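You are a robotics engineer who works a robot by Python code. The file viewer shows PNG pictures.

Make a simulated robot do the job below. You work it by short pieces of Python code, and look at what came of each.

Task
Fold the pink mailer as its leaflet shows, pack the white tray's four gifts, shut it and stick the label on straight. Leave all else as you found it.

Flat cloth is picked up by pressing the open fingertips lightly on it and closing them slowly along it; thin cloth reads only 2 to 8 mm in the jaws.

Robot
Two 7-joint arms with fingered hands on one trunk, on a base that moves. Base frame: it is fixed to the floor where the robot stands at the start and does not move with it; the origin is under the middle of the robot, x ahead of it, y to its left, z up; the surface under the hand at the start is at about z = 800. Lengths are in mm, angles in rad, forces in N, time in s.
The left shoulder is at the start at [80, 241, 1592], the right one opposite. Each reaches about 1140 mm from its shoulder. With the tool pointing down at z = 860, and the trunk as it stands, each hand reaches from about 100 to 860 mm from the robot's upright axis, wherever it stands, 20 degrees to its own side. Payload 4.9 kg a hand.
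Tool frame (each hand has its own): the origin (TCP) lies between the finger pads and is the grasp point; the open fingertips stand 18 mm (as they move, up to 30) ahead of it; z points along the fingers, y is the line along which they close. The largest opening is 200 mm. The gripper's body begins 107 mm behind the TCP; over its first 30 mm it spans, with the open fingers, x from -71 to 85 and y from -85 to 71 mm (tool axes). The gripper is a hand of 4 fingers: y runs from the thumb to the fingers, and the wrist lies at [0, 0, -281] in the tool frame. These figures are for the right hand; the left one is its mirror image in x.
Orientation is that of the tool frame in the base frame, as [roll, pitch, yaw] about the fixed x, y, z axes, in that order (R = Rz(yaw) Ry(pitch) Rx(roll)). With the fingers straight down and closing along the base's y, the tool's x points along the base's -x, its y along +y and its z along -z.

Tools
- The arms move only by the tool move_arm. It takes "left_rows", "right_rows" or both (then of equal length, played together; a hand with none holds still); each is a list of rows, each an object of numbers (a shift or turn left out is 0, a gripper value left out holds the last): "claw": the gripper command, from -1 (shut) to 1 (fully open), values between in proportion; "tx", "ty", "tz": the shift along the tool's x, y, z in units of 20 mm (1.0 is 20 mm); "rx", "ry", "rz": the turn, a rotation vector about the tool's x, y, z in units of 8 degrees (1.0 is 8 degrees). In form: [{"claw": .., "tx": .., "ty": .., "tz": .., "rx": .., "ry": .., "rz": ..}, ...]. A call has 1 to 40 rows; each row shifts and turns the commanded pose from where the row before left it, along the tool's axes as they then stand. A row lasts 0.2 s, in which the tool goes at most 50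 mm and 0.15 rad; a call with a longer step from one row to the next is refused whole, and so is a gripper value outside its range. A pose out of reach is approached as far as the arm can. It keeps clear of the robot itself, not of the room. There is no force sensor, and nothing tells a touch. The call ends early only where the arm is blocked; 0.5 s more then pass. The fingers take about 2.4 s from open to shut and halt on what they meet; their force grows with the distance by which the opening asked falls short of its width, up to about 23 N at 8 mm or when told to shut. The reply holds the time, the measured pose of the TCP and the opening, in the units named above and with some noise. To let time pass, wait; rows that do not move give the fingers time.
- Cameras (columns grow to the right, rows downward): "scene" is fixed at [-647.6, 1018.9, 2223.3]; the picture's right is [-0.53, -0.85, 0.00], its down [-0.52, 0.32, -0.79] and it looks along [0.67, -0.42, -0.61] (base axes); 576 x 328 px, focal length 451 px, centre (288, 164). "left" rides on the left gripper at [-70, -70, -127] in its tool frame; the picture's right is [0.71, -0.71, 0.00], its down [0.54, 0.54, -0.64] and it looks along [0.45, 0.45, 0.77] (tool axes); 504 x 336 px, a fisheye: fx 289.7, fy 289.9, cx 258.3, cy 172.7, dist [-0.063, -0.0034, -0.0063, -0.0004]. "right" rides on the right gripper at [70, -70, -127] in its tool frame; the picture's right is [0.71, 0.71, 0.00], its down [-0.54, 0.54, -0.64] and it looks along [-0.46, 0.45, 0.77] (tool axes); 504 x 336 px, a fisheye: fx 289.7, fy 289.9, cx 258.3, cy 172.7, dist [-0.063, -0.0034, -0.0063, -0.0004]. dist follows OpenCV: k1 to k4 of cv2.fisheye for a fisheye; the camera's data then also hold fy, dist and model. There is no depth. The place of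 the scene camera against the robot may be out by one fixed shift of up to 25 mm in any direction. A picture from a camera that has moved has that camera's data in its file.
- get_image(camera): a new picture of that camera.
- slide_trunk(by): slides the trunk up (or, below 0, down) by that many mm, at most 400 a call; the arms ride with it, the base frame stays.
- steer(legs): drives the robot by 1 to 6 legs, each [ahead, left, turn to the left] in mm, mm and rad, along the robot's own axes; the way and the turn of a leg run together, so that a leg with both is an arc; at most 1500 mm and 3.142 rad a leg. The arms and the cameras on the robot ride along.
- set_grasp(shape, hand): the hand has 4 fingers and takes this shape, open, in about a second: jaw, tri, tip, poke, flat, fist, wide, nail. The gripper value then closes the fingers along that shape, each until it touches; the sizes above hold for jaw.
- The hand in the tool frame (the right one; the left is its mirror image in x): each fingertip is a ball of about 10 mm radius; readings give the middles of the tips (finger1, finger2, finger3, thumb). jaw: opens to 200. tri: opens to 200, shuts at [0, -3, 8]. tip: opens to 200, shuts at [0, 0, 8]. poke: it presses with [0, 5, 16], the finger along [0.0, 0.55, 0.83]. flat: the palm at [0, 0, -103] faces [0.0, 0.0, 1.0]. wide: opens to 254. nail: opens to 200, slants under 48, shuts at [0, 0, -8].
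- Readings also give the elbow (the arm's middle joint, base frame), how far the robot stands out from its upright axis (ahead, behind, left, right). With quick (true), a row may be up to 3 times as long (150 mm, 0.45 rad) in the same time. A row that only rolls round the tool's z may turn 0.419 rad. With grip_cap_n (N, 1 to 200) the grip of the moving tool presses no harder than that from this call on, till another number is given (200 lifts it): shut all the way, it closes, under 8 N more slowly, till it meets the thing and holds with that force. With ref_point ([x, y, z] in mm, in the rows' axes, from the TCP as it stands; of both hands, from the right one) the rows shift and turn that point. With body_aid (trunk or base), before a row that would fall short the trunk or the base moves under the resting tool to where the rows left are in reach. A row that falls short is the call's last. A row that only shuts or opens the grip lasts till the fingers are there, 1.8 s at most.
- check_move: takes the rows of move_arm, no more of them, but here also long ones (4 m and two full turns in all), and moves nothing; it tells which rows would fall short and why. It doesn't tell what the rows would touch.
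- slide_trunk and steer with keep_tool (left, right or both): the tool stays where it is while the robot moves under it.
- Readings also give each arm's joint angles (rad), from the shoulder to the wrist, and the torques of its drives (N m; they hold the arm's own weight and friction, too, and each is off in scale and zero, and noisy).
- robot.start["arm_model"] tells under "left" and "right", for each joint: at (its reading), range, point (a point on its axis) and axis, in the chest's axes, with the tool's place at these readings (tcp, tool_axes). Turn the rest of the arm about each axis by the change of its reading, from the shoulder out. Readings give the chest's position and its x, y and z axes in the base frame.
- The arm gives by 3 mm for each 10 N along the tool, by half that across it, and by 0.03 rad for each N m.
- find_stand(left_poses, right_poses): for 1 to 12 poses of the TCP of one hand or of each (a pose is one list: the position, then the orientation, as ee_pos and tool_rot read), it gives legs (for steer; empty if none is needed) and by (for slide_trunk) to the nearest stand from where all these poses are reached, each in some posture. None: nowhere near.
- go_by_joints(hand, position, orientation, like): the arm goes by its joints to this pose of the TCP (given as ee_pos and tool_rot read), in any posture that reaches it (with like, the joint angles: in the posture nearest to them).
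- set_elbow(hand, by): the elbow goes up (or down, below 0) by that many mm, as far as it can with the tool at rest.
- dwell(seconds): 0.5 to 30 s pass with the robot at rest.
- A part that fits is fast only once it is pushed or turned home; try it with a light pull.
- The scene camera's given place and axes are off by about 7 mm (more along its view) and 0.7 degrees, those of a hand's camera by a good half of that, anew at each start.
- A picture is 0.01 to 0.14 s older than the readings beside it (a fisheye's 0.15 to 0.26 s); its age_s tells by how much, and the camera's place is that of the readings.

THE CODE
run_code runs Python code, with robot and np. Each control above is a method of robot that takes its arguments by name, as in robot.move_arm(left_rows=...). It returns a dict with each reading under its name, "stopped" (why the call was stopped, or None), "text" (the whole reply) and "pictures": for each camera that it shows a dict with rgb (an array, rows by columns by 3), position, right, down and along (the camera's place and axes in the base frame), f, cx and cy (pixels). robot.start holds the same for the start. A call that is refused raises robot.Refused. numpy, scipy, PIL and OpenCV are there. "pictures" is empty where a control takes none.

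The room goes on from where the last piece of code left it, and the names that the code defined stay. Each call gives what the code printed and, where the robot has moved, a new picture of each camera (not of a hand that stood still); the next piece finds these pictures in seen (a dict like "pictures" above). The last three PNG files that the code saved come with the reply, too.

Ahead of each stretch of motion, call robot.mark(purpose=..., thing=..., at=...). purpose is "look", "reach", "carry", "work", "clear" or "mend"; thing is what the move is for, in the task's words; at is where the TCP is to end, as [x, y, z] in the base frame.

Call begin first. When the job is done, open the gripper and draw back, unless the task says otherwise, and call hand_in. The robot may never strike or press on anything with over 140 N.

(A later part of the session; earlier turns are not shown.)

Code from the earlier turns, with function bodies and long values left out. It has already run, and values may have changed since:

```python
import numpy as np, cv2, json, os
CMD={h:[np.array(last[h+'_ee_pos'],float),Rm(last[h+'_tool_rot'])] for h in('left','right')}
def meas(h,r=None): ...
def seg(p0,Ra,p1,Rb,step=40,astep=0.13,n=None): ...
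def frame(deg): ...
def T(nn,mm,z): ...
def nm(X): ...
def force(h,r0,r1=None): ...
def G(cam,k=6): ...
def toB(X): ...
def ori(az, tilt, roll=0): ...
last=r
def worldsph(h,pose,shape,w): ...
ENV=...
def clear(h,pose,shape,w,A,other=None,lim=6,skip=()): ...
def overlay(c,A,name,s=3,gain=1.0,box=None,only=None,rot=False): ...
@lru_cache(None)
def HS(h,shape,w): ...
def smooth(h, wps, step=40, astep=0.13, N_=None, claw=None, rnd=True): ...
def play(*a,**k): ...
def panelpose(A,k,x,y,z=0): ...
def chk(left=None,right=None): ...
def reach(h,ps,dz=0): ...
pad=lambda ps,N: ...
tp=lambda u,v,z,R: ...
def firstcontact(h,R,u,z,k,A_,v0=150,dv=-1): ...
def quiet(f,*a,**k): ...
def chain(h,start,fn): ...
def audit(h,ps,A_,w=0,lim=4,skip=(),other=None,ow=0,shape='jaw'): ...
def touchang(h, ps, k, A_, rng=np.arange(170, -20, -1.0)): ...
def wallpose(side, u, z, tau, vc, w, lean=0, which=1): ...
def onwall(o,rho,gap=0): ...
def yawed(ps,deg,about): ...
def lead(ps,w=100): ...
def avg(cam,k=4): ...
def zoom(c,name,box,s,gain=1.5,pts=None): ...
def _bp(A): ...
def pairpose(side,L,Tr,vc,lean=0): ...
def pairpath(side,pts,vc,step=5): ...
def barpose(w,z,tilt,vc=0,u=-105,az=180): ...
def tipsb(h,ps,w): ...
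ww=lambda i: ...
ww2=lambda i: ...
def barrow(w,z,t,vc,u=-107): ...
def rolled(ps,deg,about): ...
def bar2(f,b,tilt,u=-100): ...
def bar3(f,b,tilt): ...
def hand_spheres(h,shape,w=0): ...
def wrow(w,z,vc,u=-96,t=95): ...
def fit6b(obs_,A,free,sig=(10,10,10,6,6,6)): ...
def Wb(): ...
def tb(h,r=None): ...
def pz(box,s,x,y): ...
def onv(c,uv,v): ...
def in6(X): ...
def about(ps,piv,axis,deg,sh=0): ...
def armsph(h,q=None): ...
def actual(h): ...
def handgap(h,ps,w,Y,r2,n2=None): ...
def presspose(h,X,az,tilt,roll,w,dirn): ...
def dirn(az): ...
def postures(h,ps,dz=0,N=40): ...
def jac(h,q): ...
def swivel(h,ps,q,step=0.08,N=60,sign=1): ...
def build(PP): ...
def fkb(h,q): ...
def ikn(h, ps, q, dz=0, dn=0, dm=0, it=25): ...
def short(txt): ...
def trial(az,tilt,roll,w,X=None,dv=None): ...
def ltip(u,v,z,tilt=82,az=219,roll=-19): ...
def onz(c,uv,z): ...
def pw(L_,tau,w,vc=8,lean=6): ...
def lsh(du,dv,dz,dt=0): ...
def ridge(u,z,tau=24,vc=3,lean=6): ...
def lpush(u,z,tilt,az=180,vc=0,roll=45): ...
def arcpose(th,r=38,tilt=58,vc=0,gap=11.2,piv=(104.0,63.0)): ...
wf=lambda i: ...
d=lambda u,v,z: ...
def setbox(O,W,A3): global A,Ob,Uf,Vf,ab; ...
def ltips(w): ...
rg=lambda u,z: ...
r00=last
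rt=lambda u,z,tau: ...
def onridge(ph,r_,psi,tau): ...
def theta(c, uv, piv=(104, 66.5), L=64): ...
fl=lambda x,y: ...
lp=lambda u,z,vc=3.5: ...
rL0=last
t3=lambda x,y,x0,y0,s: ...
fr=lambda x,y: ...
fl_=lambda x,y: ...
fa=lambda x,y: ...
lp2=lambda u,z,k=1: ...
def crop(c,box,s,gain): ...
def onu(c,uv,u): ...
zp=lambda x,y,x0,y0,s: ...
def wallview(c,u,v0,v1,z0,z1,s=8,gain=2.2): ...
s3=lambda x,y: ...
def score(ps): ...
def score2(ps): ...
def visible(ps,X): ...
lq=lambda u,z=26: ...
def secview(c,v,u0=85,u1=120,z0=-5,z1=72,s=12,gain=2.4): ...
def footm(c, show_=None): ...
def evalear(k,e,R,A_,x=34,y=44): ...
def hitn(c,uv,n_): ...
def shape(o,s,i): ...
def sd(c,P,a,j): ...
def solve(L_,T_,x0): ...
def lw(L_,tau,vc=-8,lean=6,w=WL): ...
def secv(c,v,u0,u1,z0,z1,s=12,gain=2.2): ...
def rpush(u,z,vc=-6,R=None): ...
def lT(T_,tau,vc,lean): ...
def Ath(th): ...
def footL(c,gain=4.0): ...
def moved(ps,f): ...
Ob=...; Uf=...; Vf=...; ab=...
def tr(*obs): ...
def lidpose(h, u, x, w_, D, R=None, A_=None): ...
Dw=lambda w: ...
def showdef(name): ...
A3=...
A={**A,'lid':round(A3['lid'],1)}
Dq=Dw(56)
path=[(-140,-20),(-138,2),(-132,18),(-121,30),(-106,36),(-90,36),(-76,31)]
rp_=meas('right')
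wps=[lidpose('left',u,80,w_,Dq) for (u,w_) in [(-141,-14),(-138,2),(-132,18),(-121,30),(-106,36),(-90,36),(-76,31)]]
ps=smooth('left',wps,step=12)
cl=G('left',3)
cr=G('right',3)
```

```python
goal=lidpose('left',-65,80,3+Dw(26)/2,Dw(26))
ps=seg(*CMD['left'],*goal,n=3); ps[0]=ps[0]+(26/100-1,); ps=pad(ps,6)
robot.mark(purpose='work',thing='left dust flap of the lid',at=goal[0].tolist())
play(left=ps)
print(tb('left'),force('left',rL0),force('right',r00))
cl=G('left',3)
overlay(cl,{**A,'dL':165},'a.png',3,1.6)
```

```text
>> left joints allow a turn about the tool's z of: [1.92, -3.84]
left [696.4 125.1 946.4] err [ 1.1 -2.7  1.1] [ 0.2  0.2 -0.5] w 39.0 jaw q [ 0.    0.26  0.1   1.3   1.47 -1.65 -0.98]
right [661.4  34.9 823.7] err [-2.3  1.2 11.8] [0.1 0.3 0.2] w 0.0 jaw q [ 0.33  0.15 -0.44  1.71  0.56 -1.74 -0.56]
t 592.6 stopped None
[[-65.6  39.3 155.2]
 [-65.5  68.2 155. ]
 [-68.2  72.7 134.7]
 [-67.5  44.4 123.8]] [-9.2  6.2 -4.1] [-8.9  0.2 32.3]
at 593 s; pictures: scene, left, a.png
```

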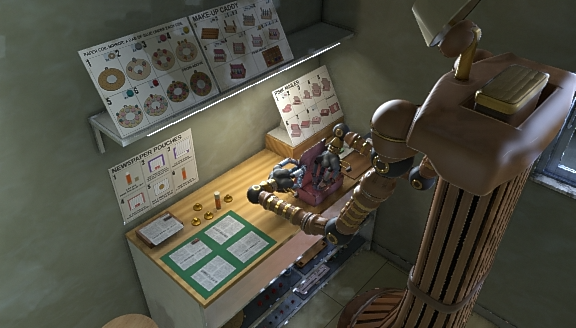

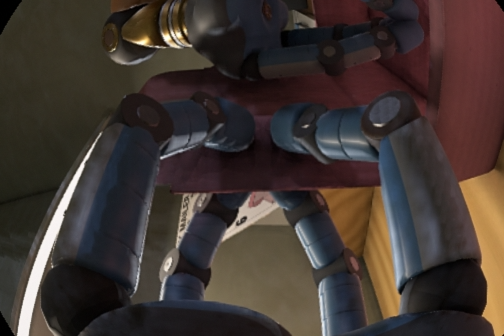

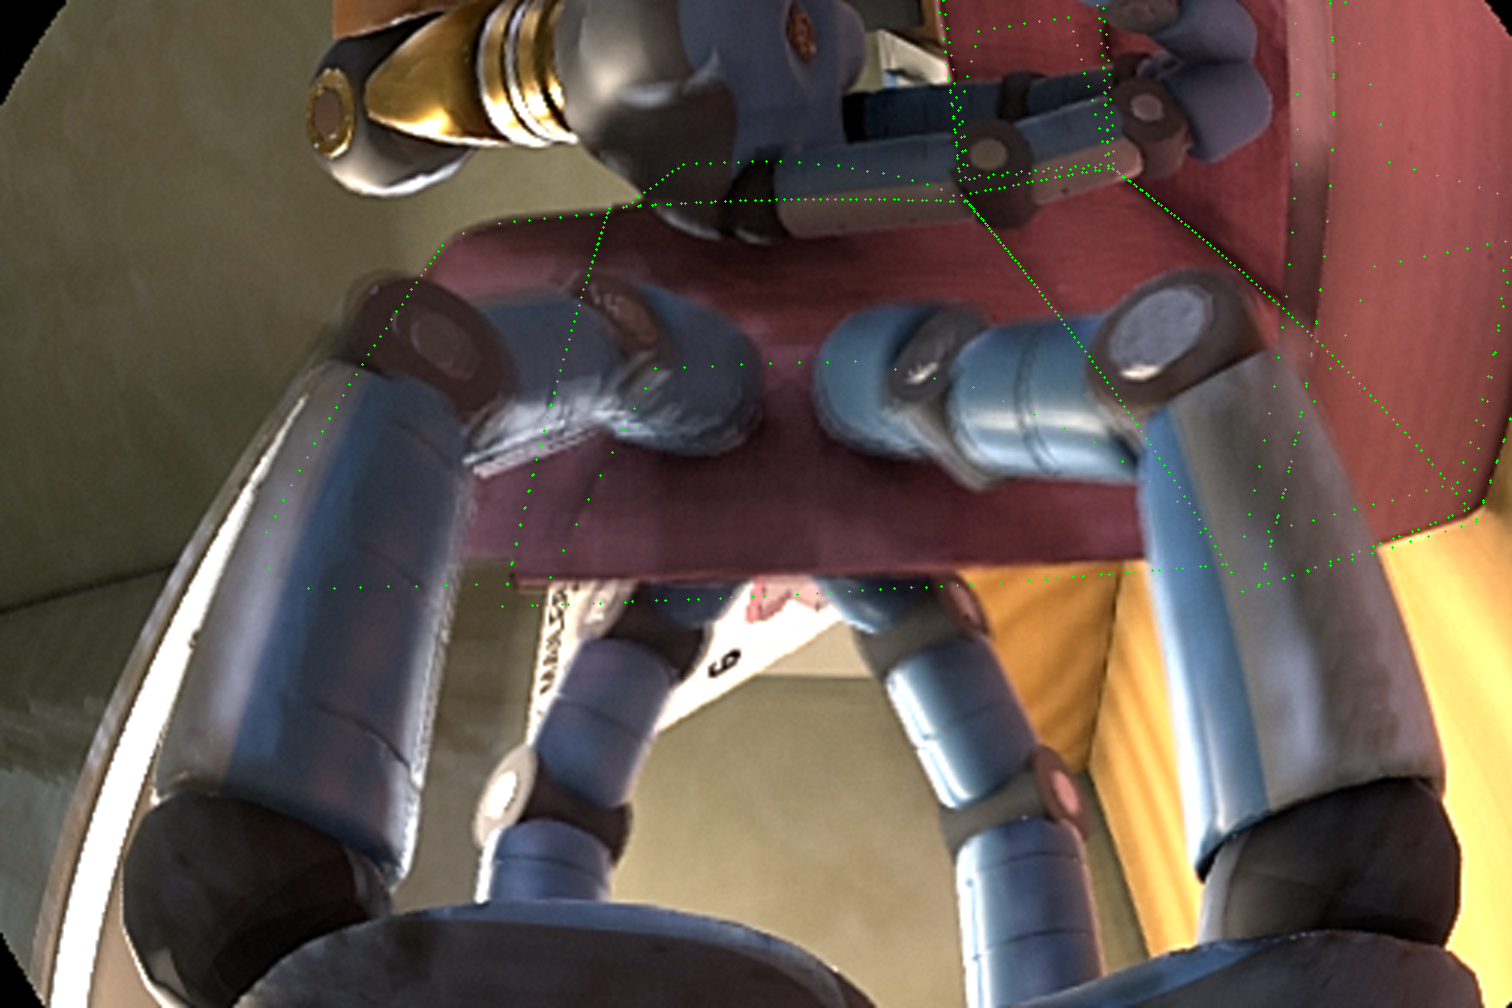

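```python
p0=CMD['left']
w1=[lidpose('left',u,80,w_,Dq) for (u,w_) in [(-74,31),(-90,36),(-112,37),(-140,42),(-170,60)]]
ps=[(p0[0],p0[1],56/100-1)]+smooth('left',w1,step=16)
print(len(ps),short(chk(left=ps)))
audit('left',ps[3:],{**A,'dL':92},56,lim=3,skip=('dL',))
robot.mark(purpose='clear',thing='left dust flap of the lid',at=w1[-1][0].tolist())
play(left=ps)
cl=G('left',3);cr=G('right',3)
overlay(cl,{**A,'dL':92},'a.png',3,1.6); overlay(cr,{**A,'dL':92},'b.png',3,1.6,box=(350,150,504,336))
```

```text
8 every row is in reach
  >> left joints allow a turn about the tool's z of: [1.92, -4.014]
left [637.6 220.1 941.6] err [-1.  -0.9  1.6] [ 0.1  0.2 -0.3] w 55.9 jaw q [ 0.15  0.23  0.16  1.32  1.45 -1.86 -1.  ]
right [661.4  34.9 823.6] err [-2.3  1.2 11.7] [0.1 0.3 0.3] w 0.0 jaw q [ 0.33  0.15 -0.44  1.71  0.56 -1.73 -0.56]
t 595.8 stopped None
at 596 s; pictures: scene, left, a.png, b.png
```

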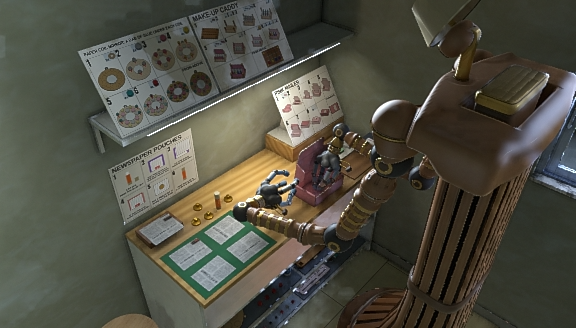

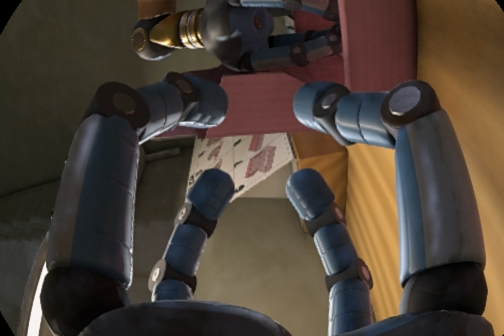

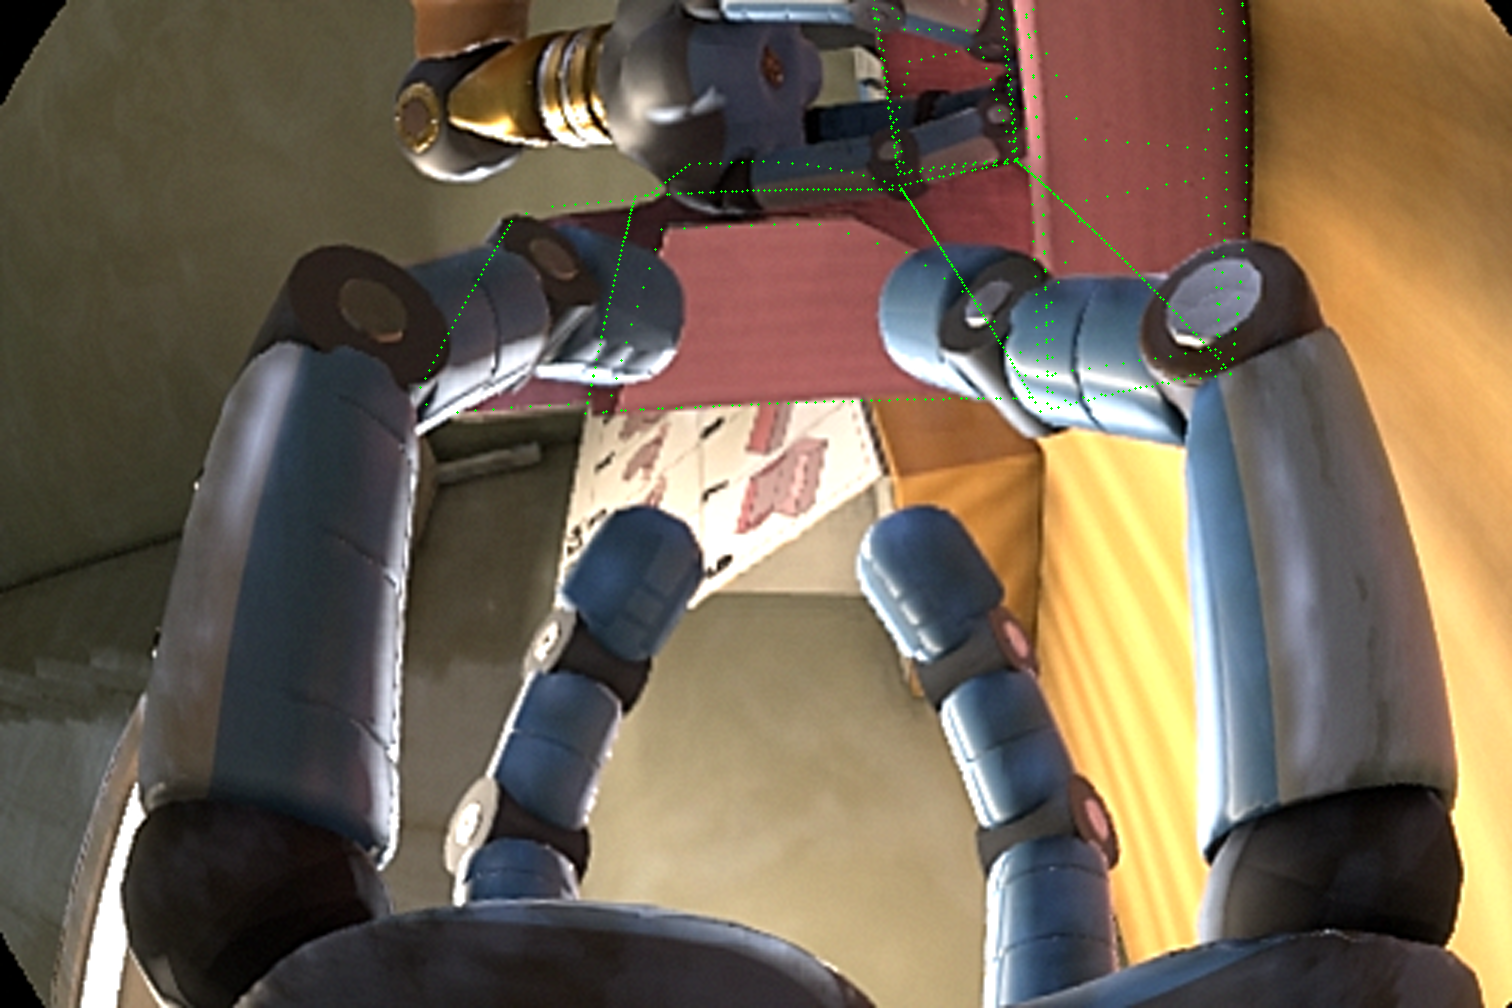

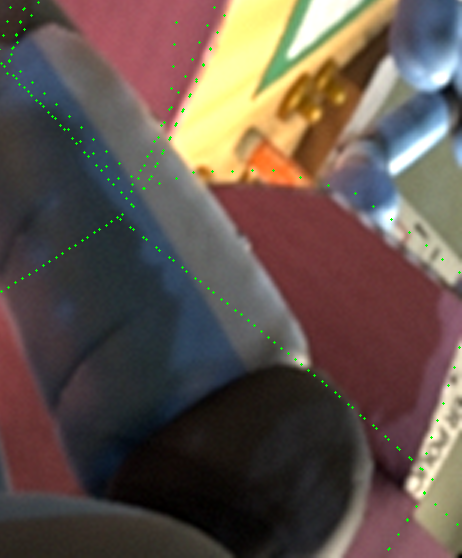

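```python
for a_,b_ in [((665,228),(1495,740)),((848,218),(1378,636)),((622,412),(1460,940))]:
    X,e=tr((cl,a_),(cr,b_)); print(toB(T(*X)).round(1),e)
for a in (80,90,100): print(a,[toB(panelpose({**A,'dL':a},'dL',x,y)[0]).round(1) for x,y in [(105,53),(65,53),(124,0)]])
A={**A,'dL':90}
# candidate pins for the left
rpath=[(140,-20),(138,2),(132,18),(121,30),(106,36),(90,36),(76,31),(65,19)]
rps=[lidpose('right',u,80,w_,Dq if u>70 else Dw(26)) for u,w_ in rpath]
for (u,v,az,t,roll) in [(-10,2,184,10,41),(-5,2,184,12,41),(0,5,190,14,35),(-5,5,200,14,25),(0,8,200,16,25),(-10,10,210,14,15),(0,0,180,12,45)]:
    ps=tp(u,v,13,ori(az,t,roll))
    c=clear('left',ps,'jaw',0,A,lim=12,skip=('base','table'))
    g=min(handgap('right',q,56 if i<7 else 26,*worldsph('left',ps,'jaw',0)) for i,q in enumerate(rps))
    print((u,v,az,t,roll),c,g,short(chk(left=smooth('left',[ps]))))
print(robot.start['arm_model']['left'] if False else '')
for i,q in enumerate(rps): print(toB(q[0]).round(),clear('right',q,'jaw',56,A,lim=25,skip=('dR','lid','tuck')))
print(short(chk(right=smooth('right',[tp(60,-20,150,ori(-10,45,-40))]+[lidpose('right',185,80,-20,Dq)]+rps))))
```

```text
[-91.2   5.1 154.2] [3. 3.]
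[-93.   10.9 110.9] [0.8 0.8]
[-93.2  54.9 184.9] [2.8 2.8]
80 [array([-107.7,    3.4,  157.6]), array([-107.7,   10.3,  118.2]), array([-98.5,  51.5, 185.4])]
90 [array([-98.5,   2.6, 157.5]), array([-98.5,   9.6, 118.1]), array([-98.5,  51.5, 185.4])]
100 [array([-89.3,   3.4, 157.6]), array([-89.3,  10.3, 118.2]), array([-98.5,  51.5, 185.4])]
(-10, 2, 184, 10, 41) [('lid', 'palm', -16), ('dL', 'palm', -8), ('tuck', 'palm', -6), ('tuck', 'wrist', 1), ('lid', 'wrist', 7), ('lid', 'f2p', 8), ('lid', 'f3p', 11)] (25, 'f1tip', 'palm') every row is in reach
(-5, 2, 184, 12, 41) [('lid', 'palm', -15), ('dL', 'palm', -8), ('tuck', 'palm', -5), ('tuck', 'wrist', 2), ('lid', 'wrist', 7), ('lid', 'f2p', 9), ('lid', 'f3p', 11)] (25, 'f1tip', 'palm') every row is in reach
(0, 5, 190, 14, 35) [('lid', 'palm', -14), ('dL', 'palm', -8), ('tuck', 'palm', -5), ('tuck', 'wrist', 5), ('lid', 'f2p', 9), ('lid', 'wrist', 9), ('lid', 'f3p', 12)] (25, 'f1tip', 'palm') every row is in reach
(-5, 5, 200, 14, 25) [('dL', 'palm', -11), ('lid', 'palm', -8), ('tuck', 'palm', -2)] (31, 'f1tip', 'palm') every row is in reach
(0, 8, 200, 16, 25) [('dL', 'palm', -11), ('lid', 'palm', -9), ('tuck', 'palm', -3)] (30, 'f1tip', 'palm') every row is in reach
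(-10, 10, 210, 14, 15) [('dL', 'palm', -13), ('lid', 'palm', -7), ('tuck', 'palm', -3)] (33, 'f1tip', 'palm') every row is in reach
(0, 0, 180, 12, 45) [('lid', 'palm', -16), ('tuck', 'palm', -4), ('dL', 'palm', -3), ('tuck', 'wrist', 1), ('lid', 'wrist', 7), ('lid', 'f2p', 9), ('lid', 'f3p', 12)] (21, 'f1tip', 'palm') every row is in reach

[148. 106. 151.] []
[146.  85. 147.] []
[140.  69. 144.] []
[129.  57. 142.] []
[114.  51. 141.] []
[ 98.  51. 141.] [('sR', 'thm', 21), ('oR', 'thm', 22)]
[ 84.  56. 142.] [('sR', 'thm', 17), ('oR', 'thm', 18), ('oR', 'thp', 21), ('sR', 'thp', 22), ('iR', 'thm', 22), ('eBR', 'thm', 25)]
[ 73.  58. 142.] [('sR', 'thm', 13), ('oR', 'thm', 14), ('oR', 'thp', 14), ('sR', 'thp', 14), ('iR', 'thm', 18), ('eBR', 'thm', 22), ('iR', 'thp', 22), ('eBR', 'thp', 23)]
every row is in reach
at 596 s; pictures: scene
```

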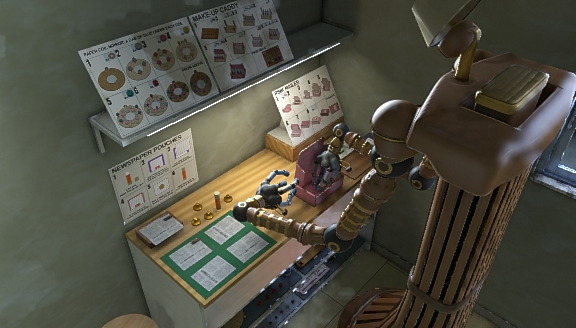

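```python
Ob=Ob+Uf*2+Vf*1; A={**A,'dL':91}
P,names=HS('left','jaw',0)
for nm_ in dict.fromkeys(names):
    q=P[[i for i,x in enumerate(names) if x==nm_]]
    print(nm_,q[:,:3].min(0).round(),q[:,:3].max(0).round(),q[:,3].max().round())
print('R now',clear('right',meas('right'),'jaw',0,A,lim=12,skip=('base','table')))
rps=[lidpose('right',u,80,w_,Dq if u>70 else Dw(26)) for u,w_ in rpath]
for (u,v,az,t,roll) in [(5,-3,184,8,41),(10,-3,184,10,41),(5,0,200,9,25),(10,0,200,11,25),(0,0,215,7,10),(-5,0,230,5,-5),(0,5,230,8,-5)]:
    ps=tp(u,v,13,ori(az,t,roll))
    c=clear('left',ps,'jaw',0,A,lim=12,skip=('base','table'))
    g=min(handgap('right',q,56 if i<7 else 26,*worldsph('left',ps,'jaw',0)) for i,q in enumerate(rps))
    print((u,v,az,t,roll),c,g,short(chk(left=smooth('left',[ps]))))
print(ENV)
```

```text
f1p [ -53.    0. -112.] [-41.   0. -49.] 13.0
f1m [-37.   0. -40.] [-24.   0. -12.] 13.0
f1d [-21.   0.  -6.] [-14.   0.   5.] 12.0
f1tip [-10.   0.  11.] [-10.   0.  11.] 10.0
f2p [   0.   41. -112.] [  0.  53. -49.] 13.0
f2m [  0.  24. -40.] [  0.  37. -12.] 13.0
f2d [ 0. 14. -6.] [ 0. 21.  5.] 12.0
f2tip [ 0. 10. 11.] [ 0. 10. 11.] 10.0
f3p [  41.    0. -112.] [ 53.   0. -49.] 13.0
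f3m [ 24.   0. -40.] [ 37.   0. -12.] 13.0
f3d [14.  0. -6.] [21.  0.  5.] 12.0
f3tip [10.  0. 11.] [10.  0. 11.] 10.0
thp [   0.  -53. -112.] [  0. -41. -49.] 13.0
thm [  0. -37. -40.] [  0. -24. -12.] 13.0
thd [  0. -21.  -6.] [  0. -14.   5.] 12.0
thtip [  0. -10.  11.] [  0. -10.  11.] 10.0
palm [ -46.  -46. -150.] [  46.   46. -128.] 37.0
wrist [   0.    0. -281.] [   0.    0. -185.] 55.0
cam [ -74.  -74. -170.] [ -52.  -52. -136.] 20.0
R now [('lid', 'palm', -8), ('dR', 'palm', -3), ('tuck', 'palm', 7)]
(5, -3, 184, 8, 41) [('lid', 'palm', -11), ('tuck', 'palm', -4), ('tuck', 'wrist', 5), ('lid', 'wrist', 12), ('dL', 'palm', 12)] (11, 'f1tip', 'palm') every row is in reach
(10, -3, 184, 10, 41) [('lid', 'palm', -11), ('tuck', 'palm', -3), ('tuck', 'wrist', 6), ('dL', 'palm', 11)] (11, 'f1tip', 'palm') every row is in reach
(5, 0, 200, 9, 25) [('lid', 'palm', -8), ('tuck', 'palm', -3), ('dL', 'palm', 11)] (14, 'f1tip', 'palm') every row is in reach
(10, 0, 200, 11, 25) [('lid', 'palm', -6), ('tuck', 'palm', -1), ('dL', 'palm', 11)] (14, 'f1tip', 'palm') every row is in reach
(0, 0, 215, 7, 10) [('lid', 'palm', -5), ('tuck', 'palm', -2)] (13, 'f1tip', 'palm') every row is in reach
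(-5, 0, 230, 5, -5) [('lid', 'palm', -6), ('tuck', 'palm', -2)] (12, 'f1tip', 'palm') every row is in reach
(0, 5, 230, 8, -5) [('lid', 'palm', -4), ('tuck', 'palm', -1)] (12, 'f1tip', 'palm') every row is in reach
{'block': ([888, -650, 800], [1085, -208, 903]), 'shelf': ([850, -720, 1350], [1090, 640, 1390]), 'wall': ([1075, -800, 0], [1200, 900, 2000]), 'table': ([544, -720, 700], [1085, 660, 800]), 'weight': ([893, 180, 800], [943, 230, 840]), 'glue': ([900, 248, 800], [930, 278, 905]), 'leaf1': ([915, -650, 900], [1085, -222, 1000]), 'leaf2': ([960, -650, 1000], [1085, -222, 1170]), 'tray': ([770, -660, 800], [885, -318, 845])}
at 596 s; pictures: scene
```

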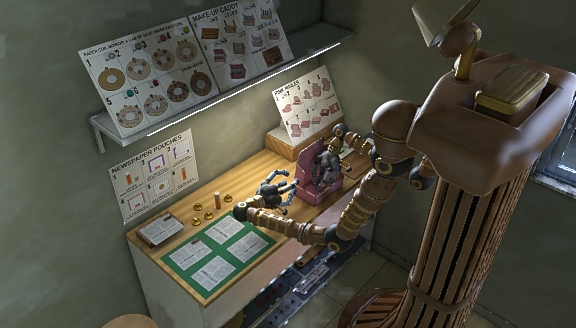

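```python
ENV['tray']=([712,-622,800],[846,-312,830]); ENV['disp']=([590,-640,800],[720,-480,880])
rw=[tp(5,1,16,ori(-14,28,-31)),tp(12,-12,60,ori(-20,29,-25)),tp(50,-25,105,ori(-18,38,-27)),tp(130,-15,135,ori(-10,60,-35)),tp(185,20,145,ori(-6,80,-42))]
lw_=[tp(-170,15,140,ori(186,82,42)),tp(-155,-20,145,ori(195,66,33)),tp(-110,-45,140,ori(210,42,15)),tp(-45,-35,115,ori(222,22,3))]
rp=smooth('right',rw,step=22,N_=16); lp=smooth('left',lw_,step=22,N_=len(rp))
print(len(rp),len(lp))
N_=max(len(rp),len(lp)); rp=pad(rp,N_); lp=pad(lp,N_)
audit('right',rp,A,lambda i:0 if i<9 else 56,lim=8,skip=('base','table'),other=lp,ow=30)
audit('left',lp,A,lambda i:56 if i<3 else 10,lim=8)
print(short(chk(left=lp,right=rp)))
print([toB(q[0]).round().tolist() for q in rp])
```

```text
16 16
   right 0 [ 9. -0. 26.] [('lid', 'palm', 3), ('dR', 'palm', 5), ('tuck', 'palm', 8)]
   right 1 [11. -5. 43.] [('lid', 'palm', 7), ('tuck', 'palm', 7)]
   left 15 [-48. -37. 123.] [('dL', 'f3p', 3), ('dL', 'f3m', 4)]
every row is in reach
[[9.0, -0.0, 26.0], [11.0, -5.0, 43.0], [14.0, -11.0, 59.0], [19.0, -15.0, 74.0], [29.0, -18.0, 88.0], [41.0, -23.0, 101.0], [54.0, -26.0, 112.0], [68.0, -29.0, 119.0], [85.0, -28.0, 126.0], [102.0, -26.0, 131.0], [119.0, -22.0, 136.0], [136.0, -17.0, 139.0], [151.0, -11.0, 142.0], [165.0, -3.0, 144.0], [180.0, 7.0, 146.0], [194.0, 19.0, 147.0]]
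at 596 s; pictures: scene
```

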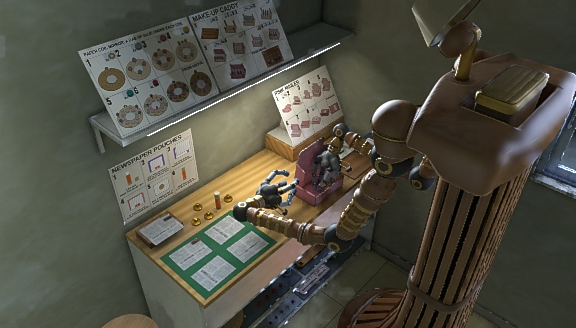

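```python
lw_=[tp(-170,15,140,ori(186,82,42)),tp(-155,-25,145,ori(195,66,33)),tp(-105,-52,140,ori(210,42,15)),tp(-22,-36,110,ori(225,20,0))]
lp=smooth('left',lw_,step=22,N_=16); N_=max(len(rp),len(lp)); rp=pad(rp,N_); lp=pad(lp,N_)
b1=audit('left',lp,A,lambda i:56 if i<3 else 10,lim=8,other=rp,ow=30)
lp[1]=lp[1][:2]+(-1,); rp[9]=rp[9][:2]+(56/100-1,)
print(N_,short(chk(left=lp,right=rp)))
if not b1:
    robot.mark(purpose='reach',thing='right dust flap (left hand takes over holding the mailer)',at=rp[-1][0].tolist())
    play(left=lp,right=rp)
    cl=G('left',3);cr=G('right',3)
    overlay(cl,A,'a.png',3,1.6); overlay(cr,A,'b.png',3,1.6)
```

```text
16 every row is in reach
  >> left joints allow a turn about the tool's z of: [2.793, -3.142]
  >> right joints allow a turn about the tool's z of: [3.84, -2.094]
left [618.6  52.7 921.6] err [ 0.8 -0.9  0.1] [-0.1  0.  -0.1] w 0.0 jaw q [-0.27  0.11 -0.24  2.04  0.12 -1.8  -0.21]
right [ 734.4 -139.   947.5] err [ 3.2  2.2 -2.1] [ 0.1  0.1 -0.1] w 57.4 jaw q [ 0.59  0.31 -0.1   1.3   1.43 -1.98 -0.87]
t 600.2 stopped None
at 601 s; pictures: scene, right, left, a.png, b.png
```

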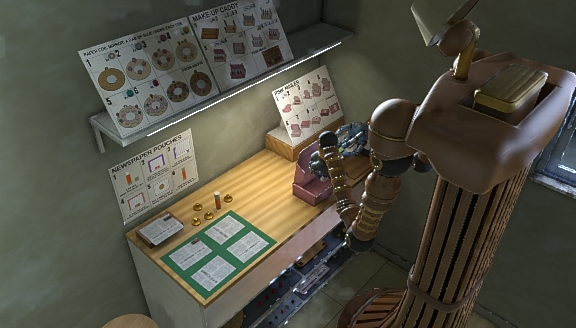

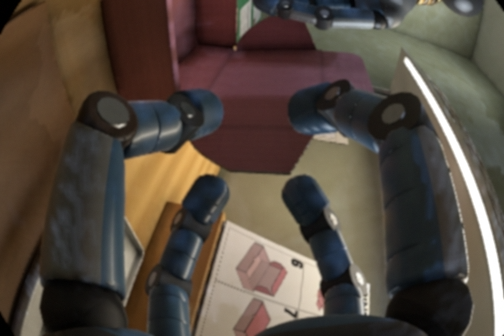

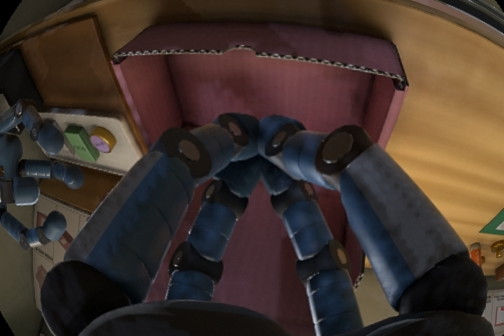

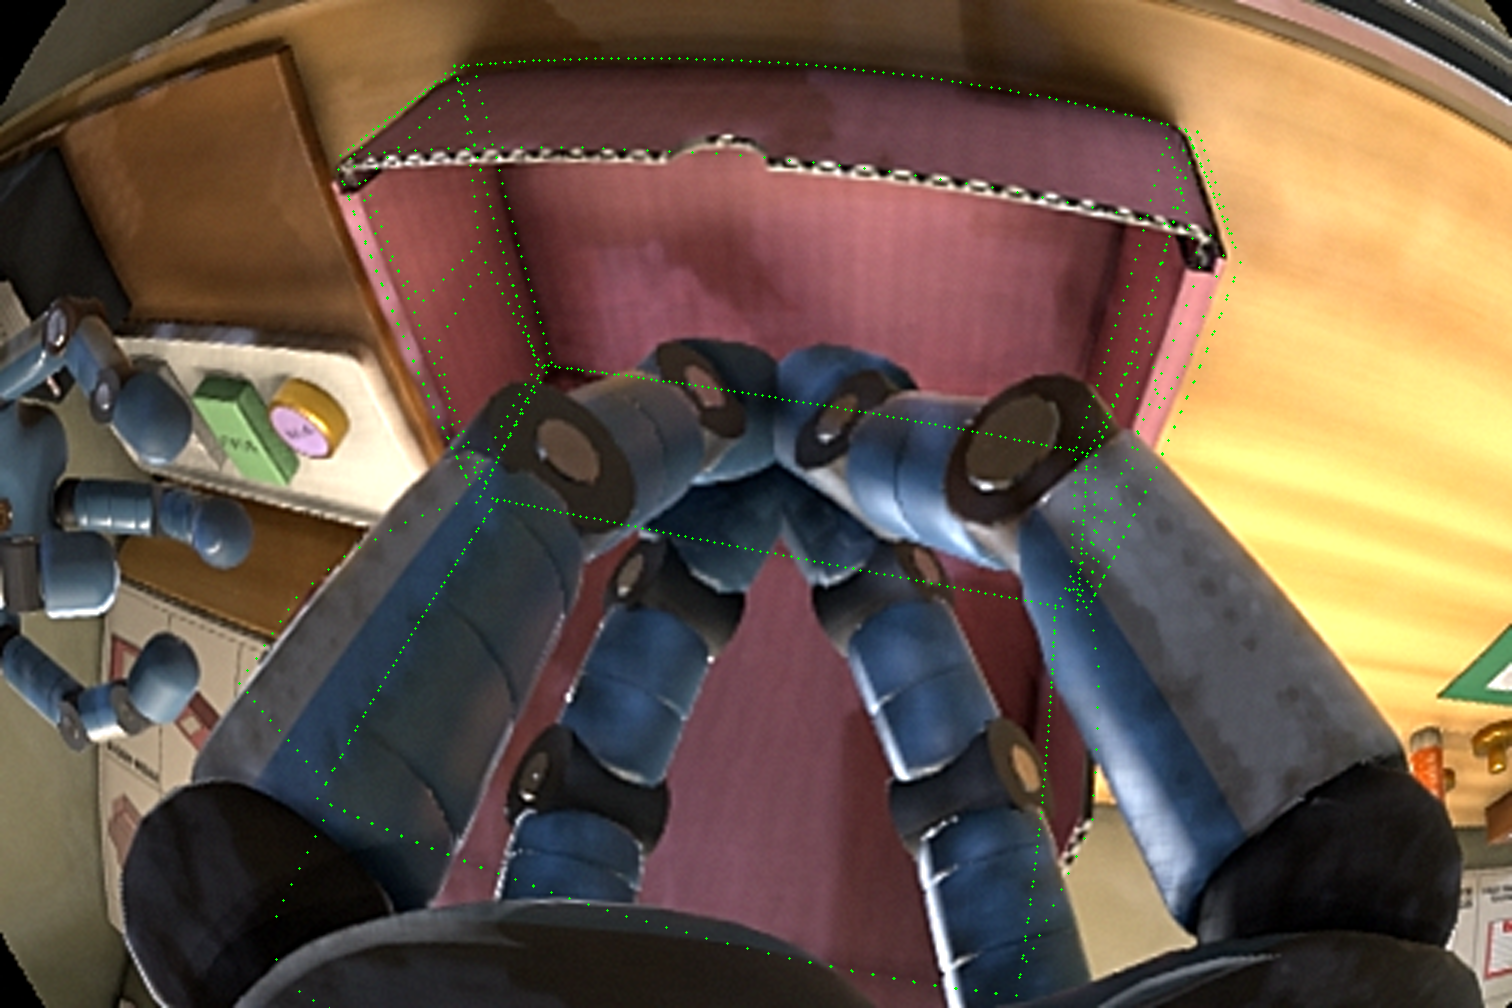

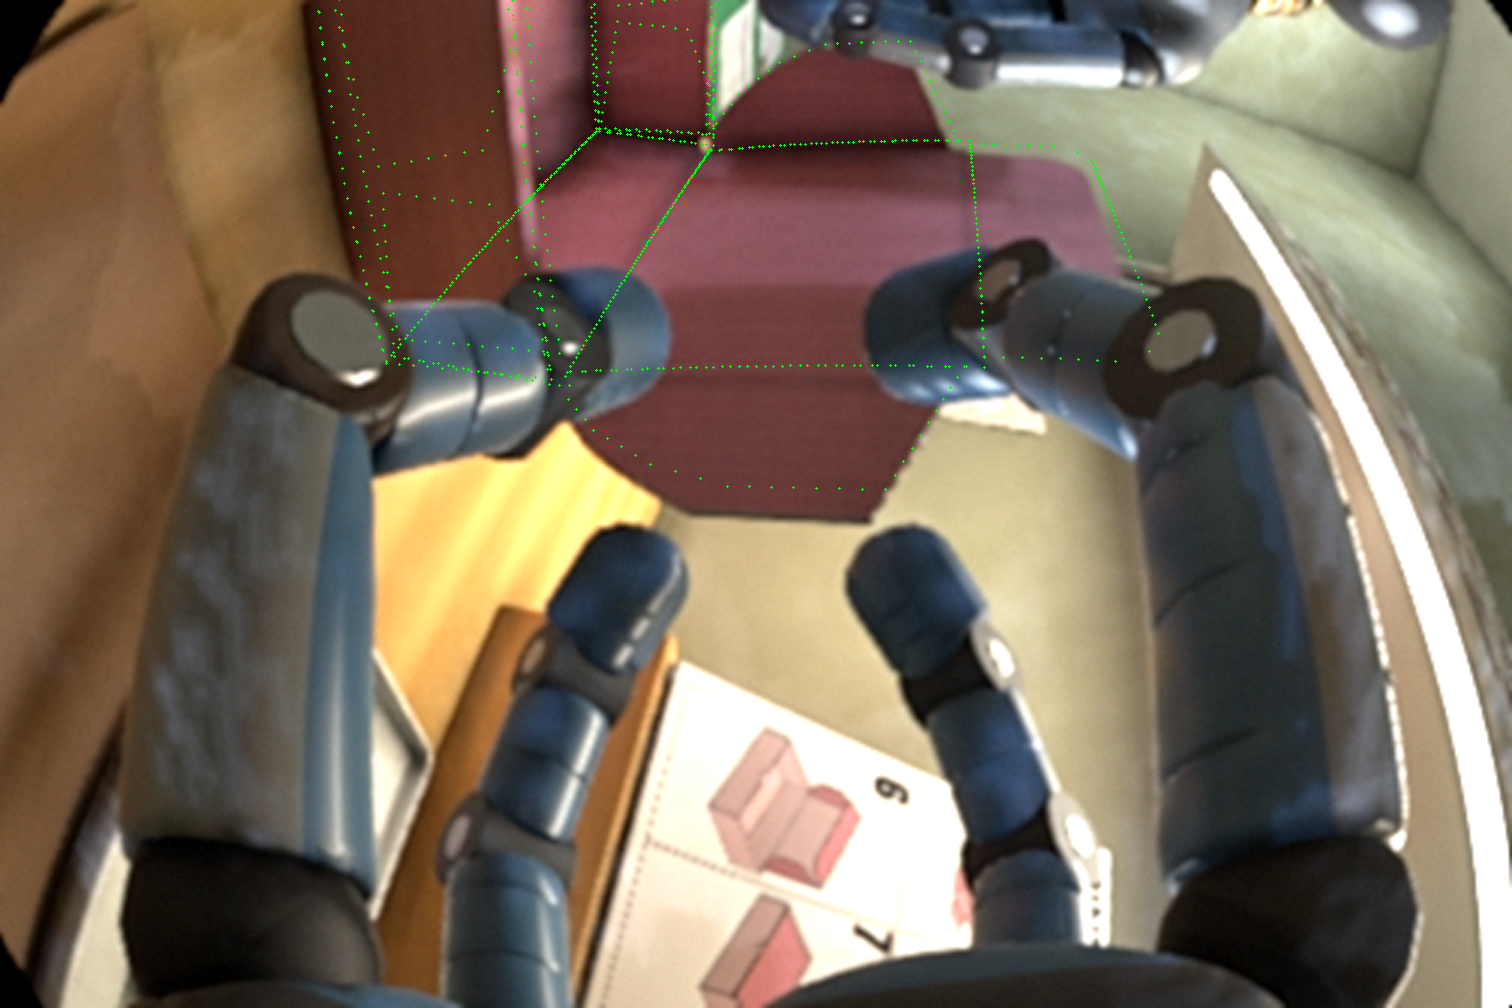

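```python
obs=[(cr,('dL',124,0),(947,150)),(cr,('dL',105,53),(915,68)),(cr,('lid',-98.5,0),(708,150)),(cr,('dR',-105,53),(870,520)),(cr,('dR',-65,53),(690,513)),
(cl,('F',-106,63.5),(338,165)),(cl,('F',106,63.5),(1215,232)),(cl,('F',-106,0),(460,68)),(cl,('F',106,0),(1178,125))]
O,W,A3=fit6b(obs,A,['lid','dR','F'],sig=(5,5,1,.2,.2,2))
CLg=cl
zoom(cl,'a.png',(0,80,170,200),8,1.5)
```

```text
d [ 2.2  1.5 -2.8 -0.3  0.4  1. ] {'lid': 10.9, 'dR': 2.8, 'F': 85.5} rms 2.27 [2.7, 4.4, -0.4, -5.0, -2.2, 0.7, -1.0, 0.4, 5.3, -1.3, 0.9, -0.9, -0.4, 0.6, 0.6, 0.7, -1.4, -0.7]
at 601 s; pictures: a.png
```

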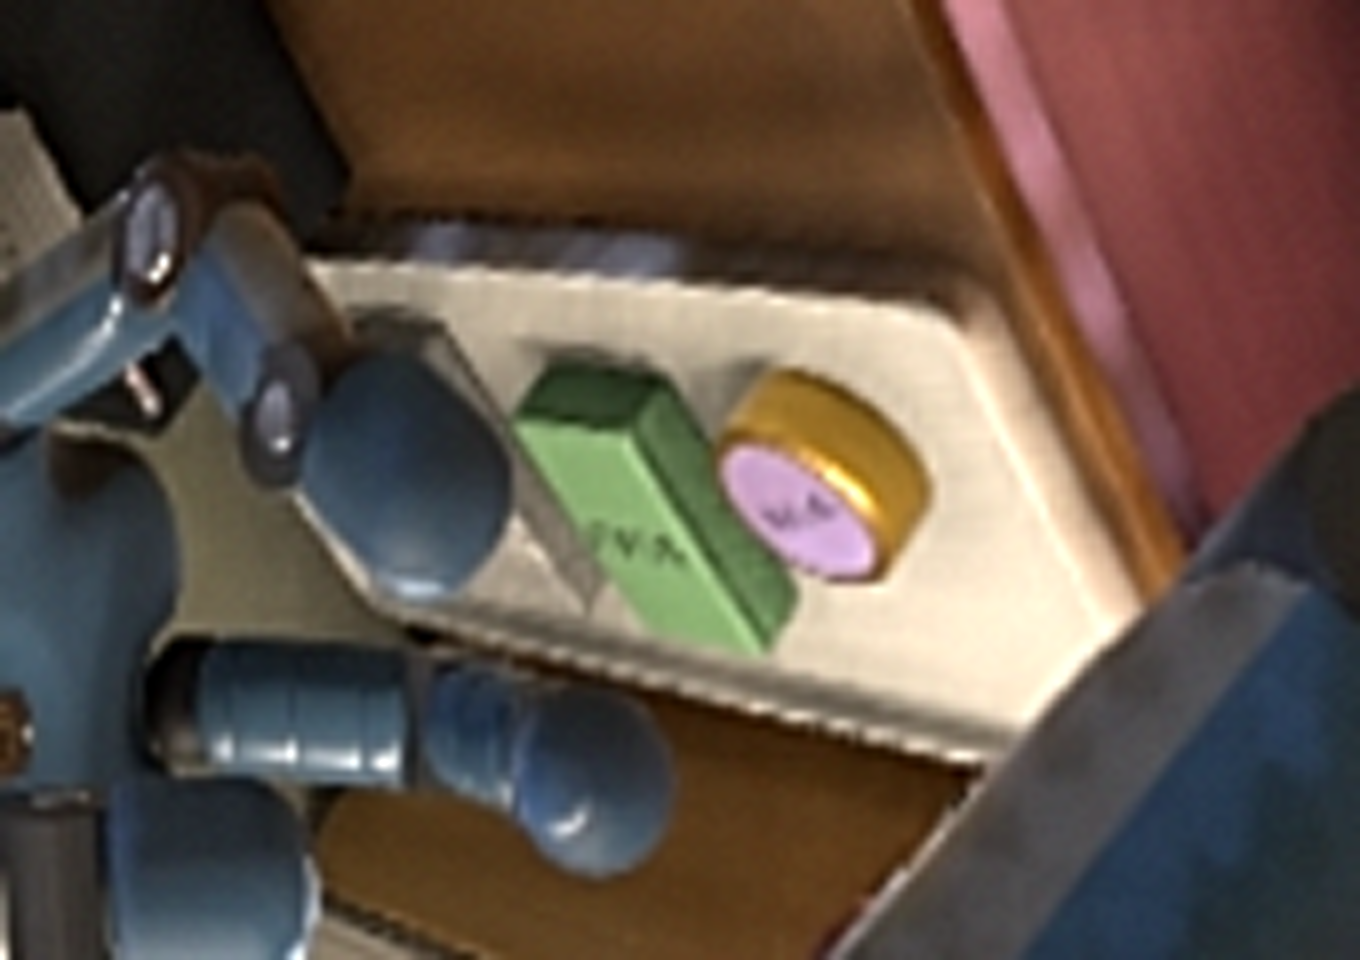

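```python
Ob=Ob+Uf*2+Vf*1.5; ab=ab+0.7; Uf,Vf=frame(ab); A={**A,'lid':12}
Rp_=ori(200,9,25)
print(clear('left',tp(3,4,13,Rp_),'jaw',0,A,lim=12,skip=('base','table')))
lw_=[tp(-4,-18,60,ori(218,15,7)),tp(3,0,24,ori(208,11,17)),tp(3,4,12,ori(203,10,22)),tp(3,4,1,Rp_)]
lp=smooth('left',lw_[:3],step=20); lp+=seg(*lp[-1][:2],*lw_[3],n=2)
rw=[lidpose('right',188,80,20,Dq,R=ori(-3,84,-44)),lidpose('right',180,80,-16,Dq),lidpose('right',165,80,-22,Dq)]
rp=smooth('right',rw,step=20,N_=len(lp)); N_=max(len(rp),len(lp)); rp=pad(rp,N_); lp=pad(lp,N_)
audit('left',lp,A,0,lim=4,skip=('base','table'),other=rp,ow=56); audit('right',rp,A,56,lim=10)
print(N_,short(chk(left=lp,right=rp)))
print(last['right_elbow'],nm(np.array(last['right_elbow'])))
```

```text
[('lid', 'palm', -6), ('tuck', 'palm', 0), ('dL', 'palm', 8)]
   left 5 [ 2.  3. 21.] [('lid', 'palm', -3), ('tuck', 'palm', 2)]
   left 6 [ 2.  3. 15.] [('lid', 'palm', -4)]
   left 7 [ 2.  4. 10.] [('lid', 'palm', -4)]
8 every row is in reach
[375.6, -313.7, 1025.2] [ 281.6 -400.2 1025.2]
at 603 s; pictures: scene
```

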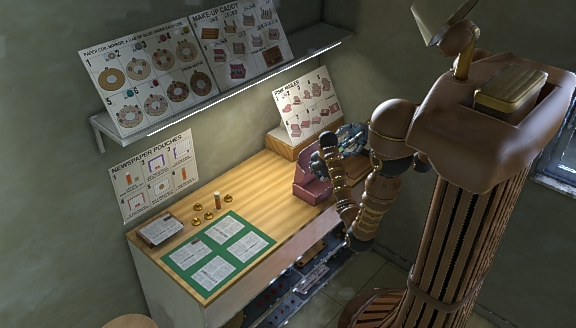

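```python
rL1=last
robot.mark(purpose='reach',thing='right dust flap (left hand holds the mailer down)',at=rp[-1][0].tolist())
play(left=lp,right=rp)
print(force('left',rL1),tb('left'),tb('right'))
cl=G('left',3);cr=G('right',3)
overlay(cl,A,'a.png',2,1.6); overlay(cr,A,'b.png',3,1.6)
```

```text
>> left joints allow a turn about the tool's z of: [2.967, -3.316]
  >> right joints allow a turn about the tool's z of: [4.189, -1.745]
left [667.4  36.7 824.1] err [ 0.5 -1.6 11.2] [ 0.4 -0.3  0.2] w 0.0 jaw q [-0.3   0.29 -0.25  1.6   0.16 -1.74 -0.18]
right [819.  -94.6 950.1] err [-0.7  1.1 -2.2] [ 0.1  0.  -0. ] w 57.4 jaw q [ 0.47  0.65 -0.15  0.7   1.51 -1.93 -1.18]
t 606.2 stopped None
[-14.    0.6  25.1] [[11.8 -0.5 12.4]
 [12.3 11.7 14.6]
 [-1.3 11.5 11.7]
 [-0.2 -2.1 11.3]] [[161.9  82.8 170.3]
 [162.7 136.2 175.7]
 [165.8 142.8 122.8]
 [165.7  88.9 117.4]]
at 606 s; pictures: scene, right, left, a.png, b.png
```

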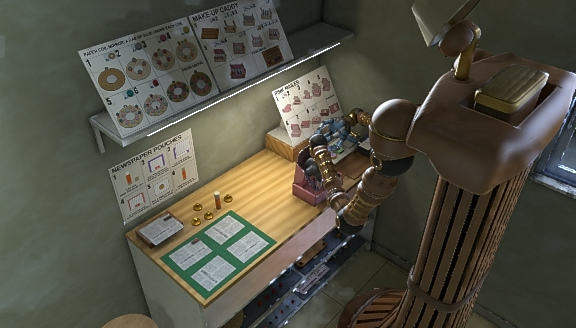

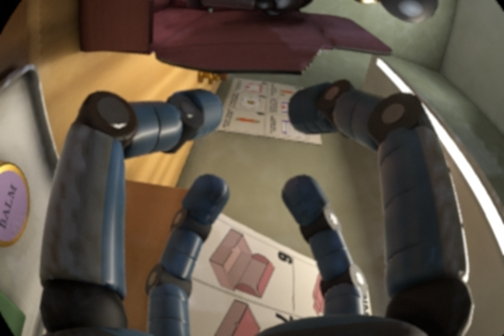

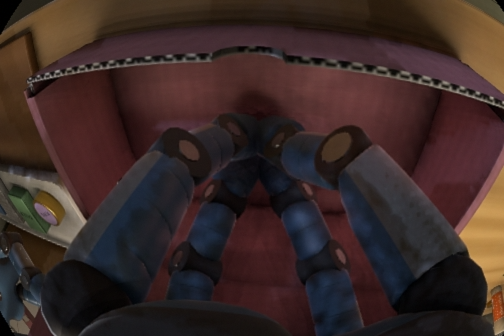

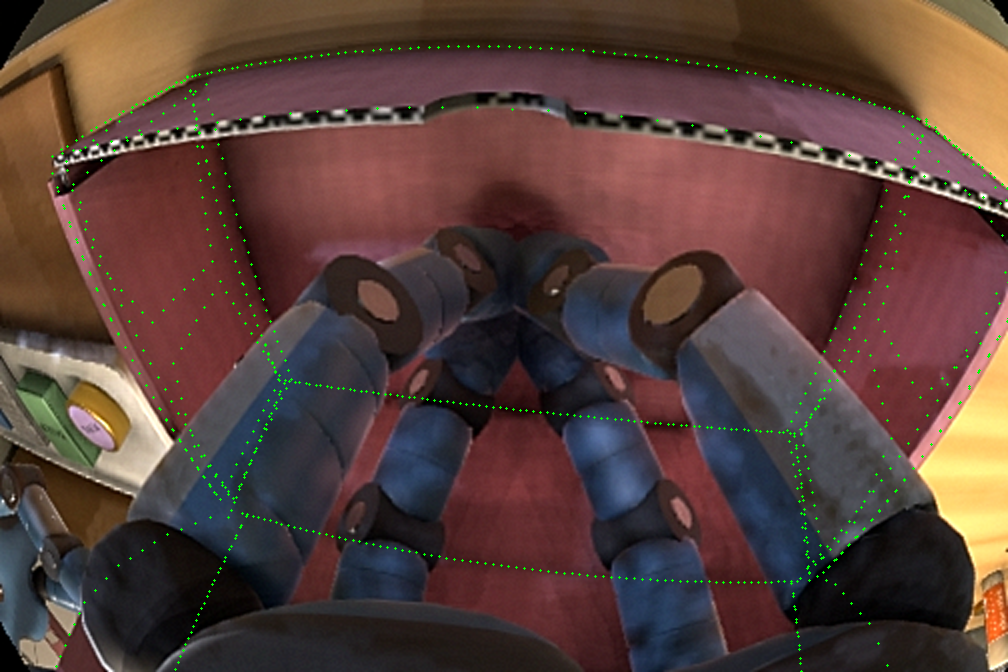

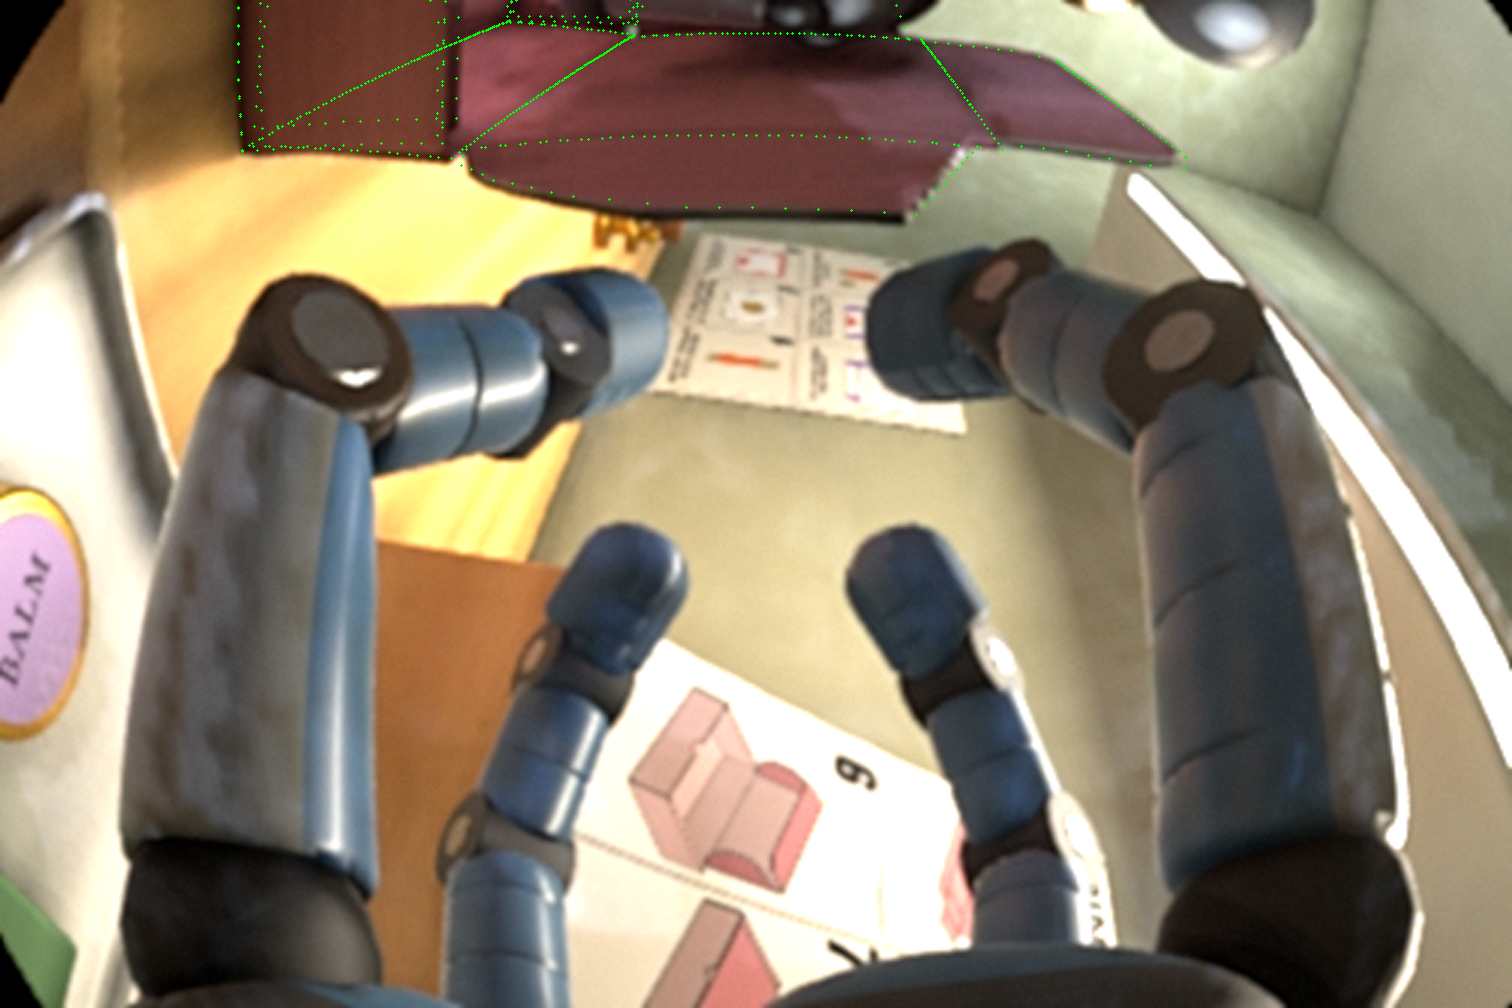

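```python
CRg=cr
A_={**A,'lid':13.5}
wps=[lidpose('right',u,78,w_,Dq,A_=A_) for (u,w_) in [(142,-16),(138,2),(132,18),(121,30),(106,36),(90,36),(76,31)]]
ps=smooth('right',wps,step=12)
audit('right',ps,A_,56,lim=4,skip=('dR',),other=[meas('left')],ow=0)
print(len(ps),short(chk(right=ps)))
robot.mark(purpose='work',thing='right dust flap of the lid',at=wps[-1][0].tolist())
play(right=ps)
print(tb('right'),force('left',rL1))
cl=G('left',3);cr=G('right',3)
overlay(cr,{**A,'dR':137},'a.png',3,1.6); overlay(cl,{**A,'dR':137},'b.png',2,1.6)
```

```text
11 every row is in reach
  >> right joints allow a turn about the tool's z of: [4.014, -1.92]
left [667.5  36.7 824.1] err [ 0.6 -1.6 11.2] [ 0.5 -0.2  0.1] w 0.0 jaw q [-0.3   0.29 -0.25  1.59  0.16 -1.74 -0.18]
right [742.  -24.8 942.4] err [-0.7  0.6 -1.1] [0.  0.4 0.1] w 57.2 jaw q [ 0.4   0.38 -0.14  1.12  1.53 -1.86 -1.03]
t 609.0 stopped None
[[ 73.5  27.9 162. ]
 [ 76.5  78.3 166. ]
 [ 79.1  84.1 120.2]
 [ 77.6  36.5 110.4]] [-11.4   1.2  22.7]
at 609 s; pictures: scene, right, a.png, b.png
```

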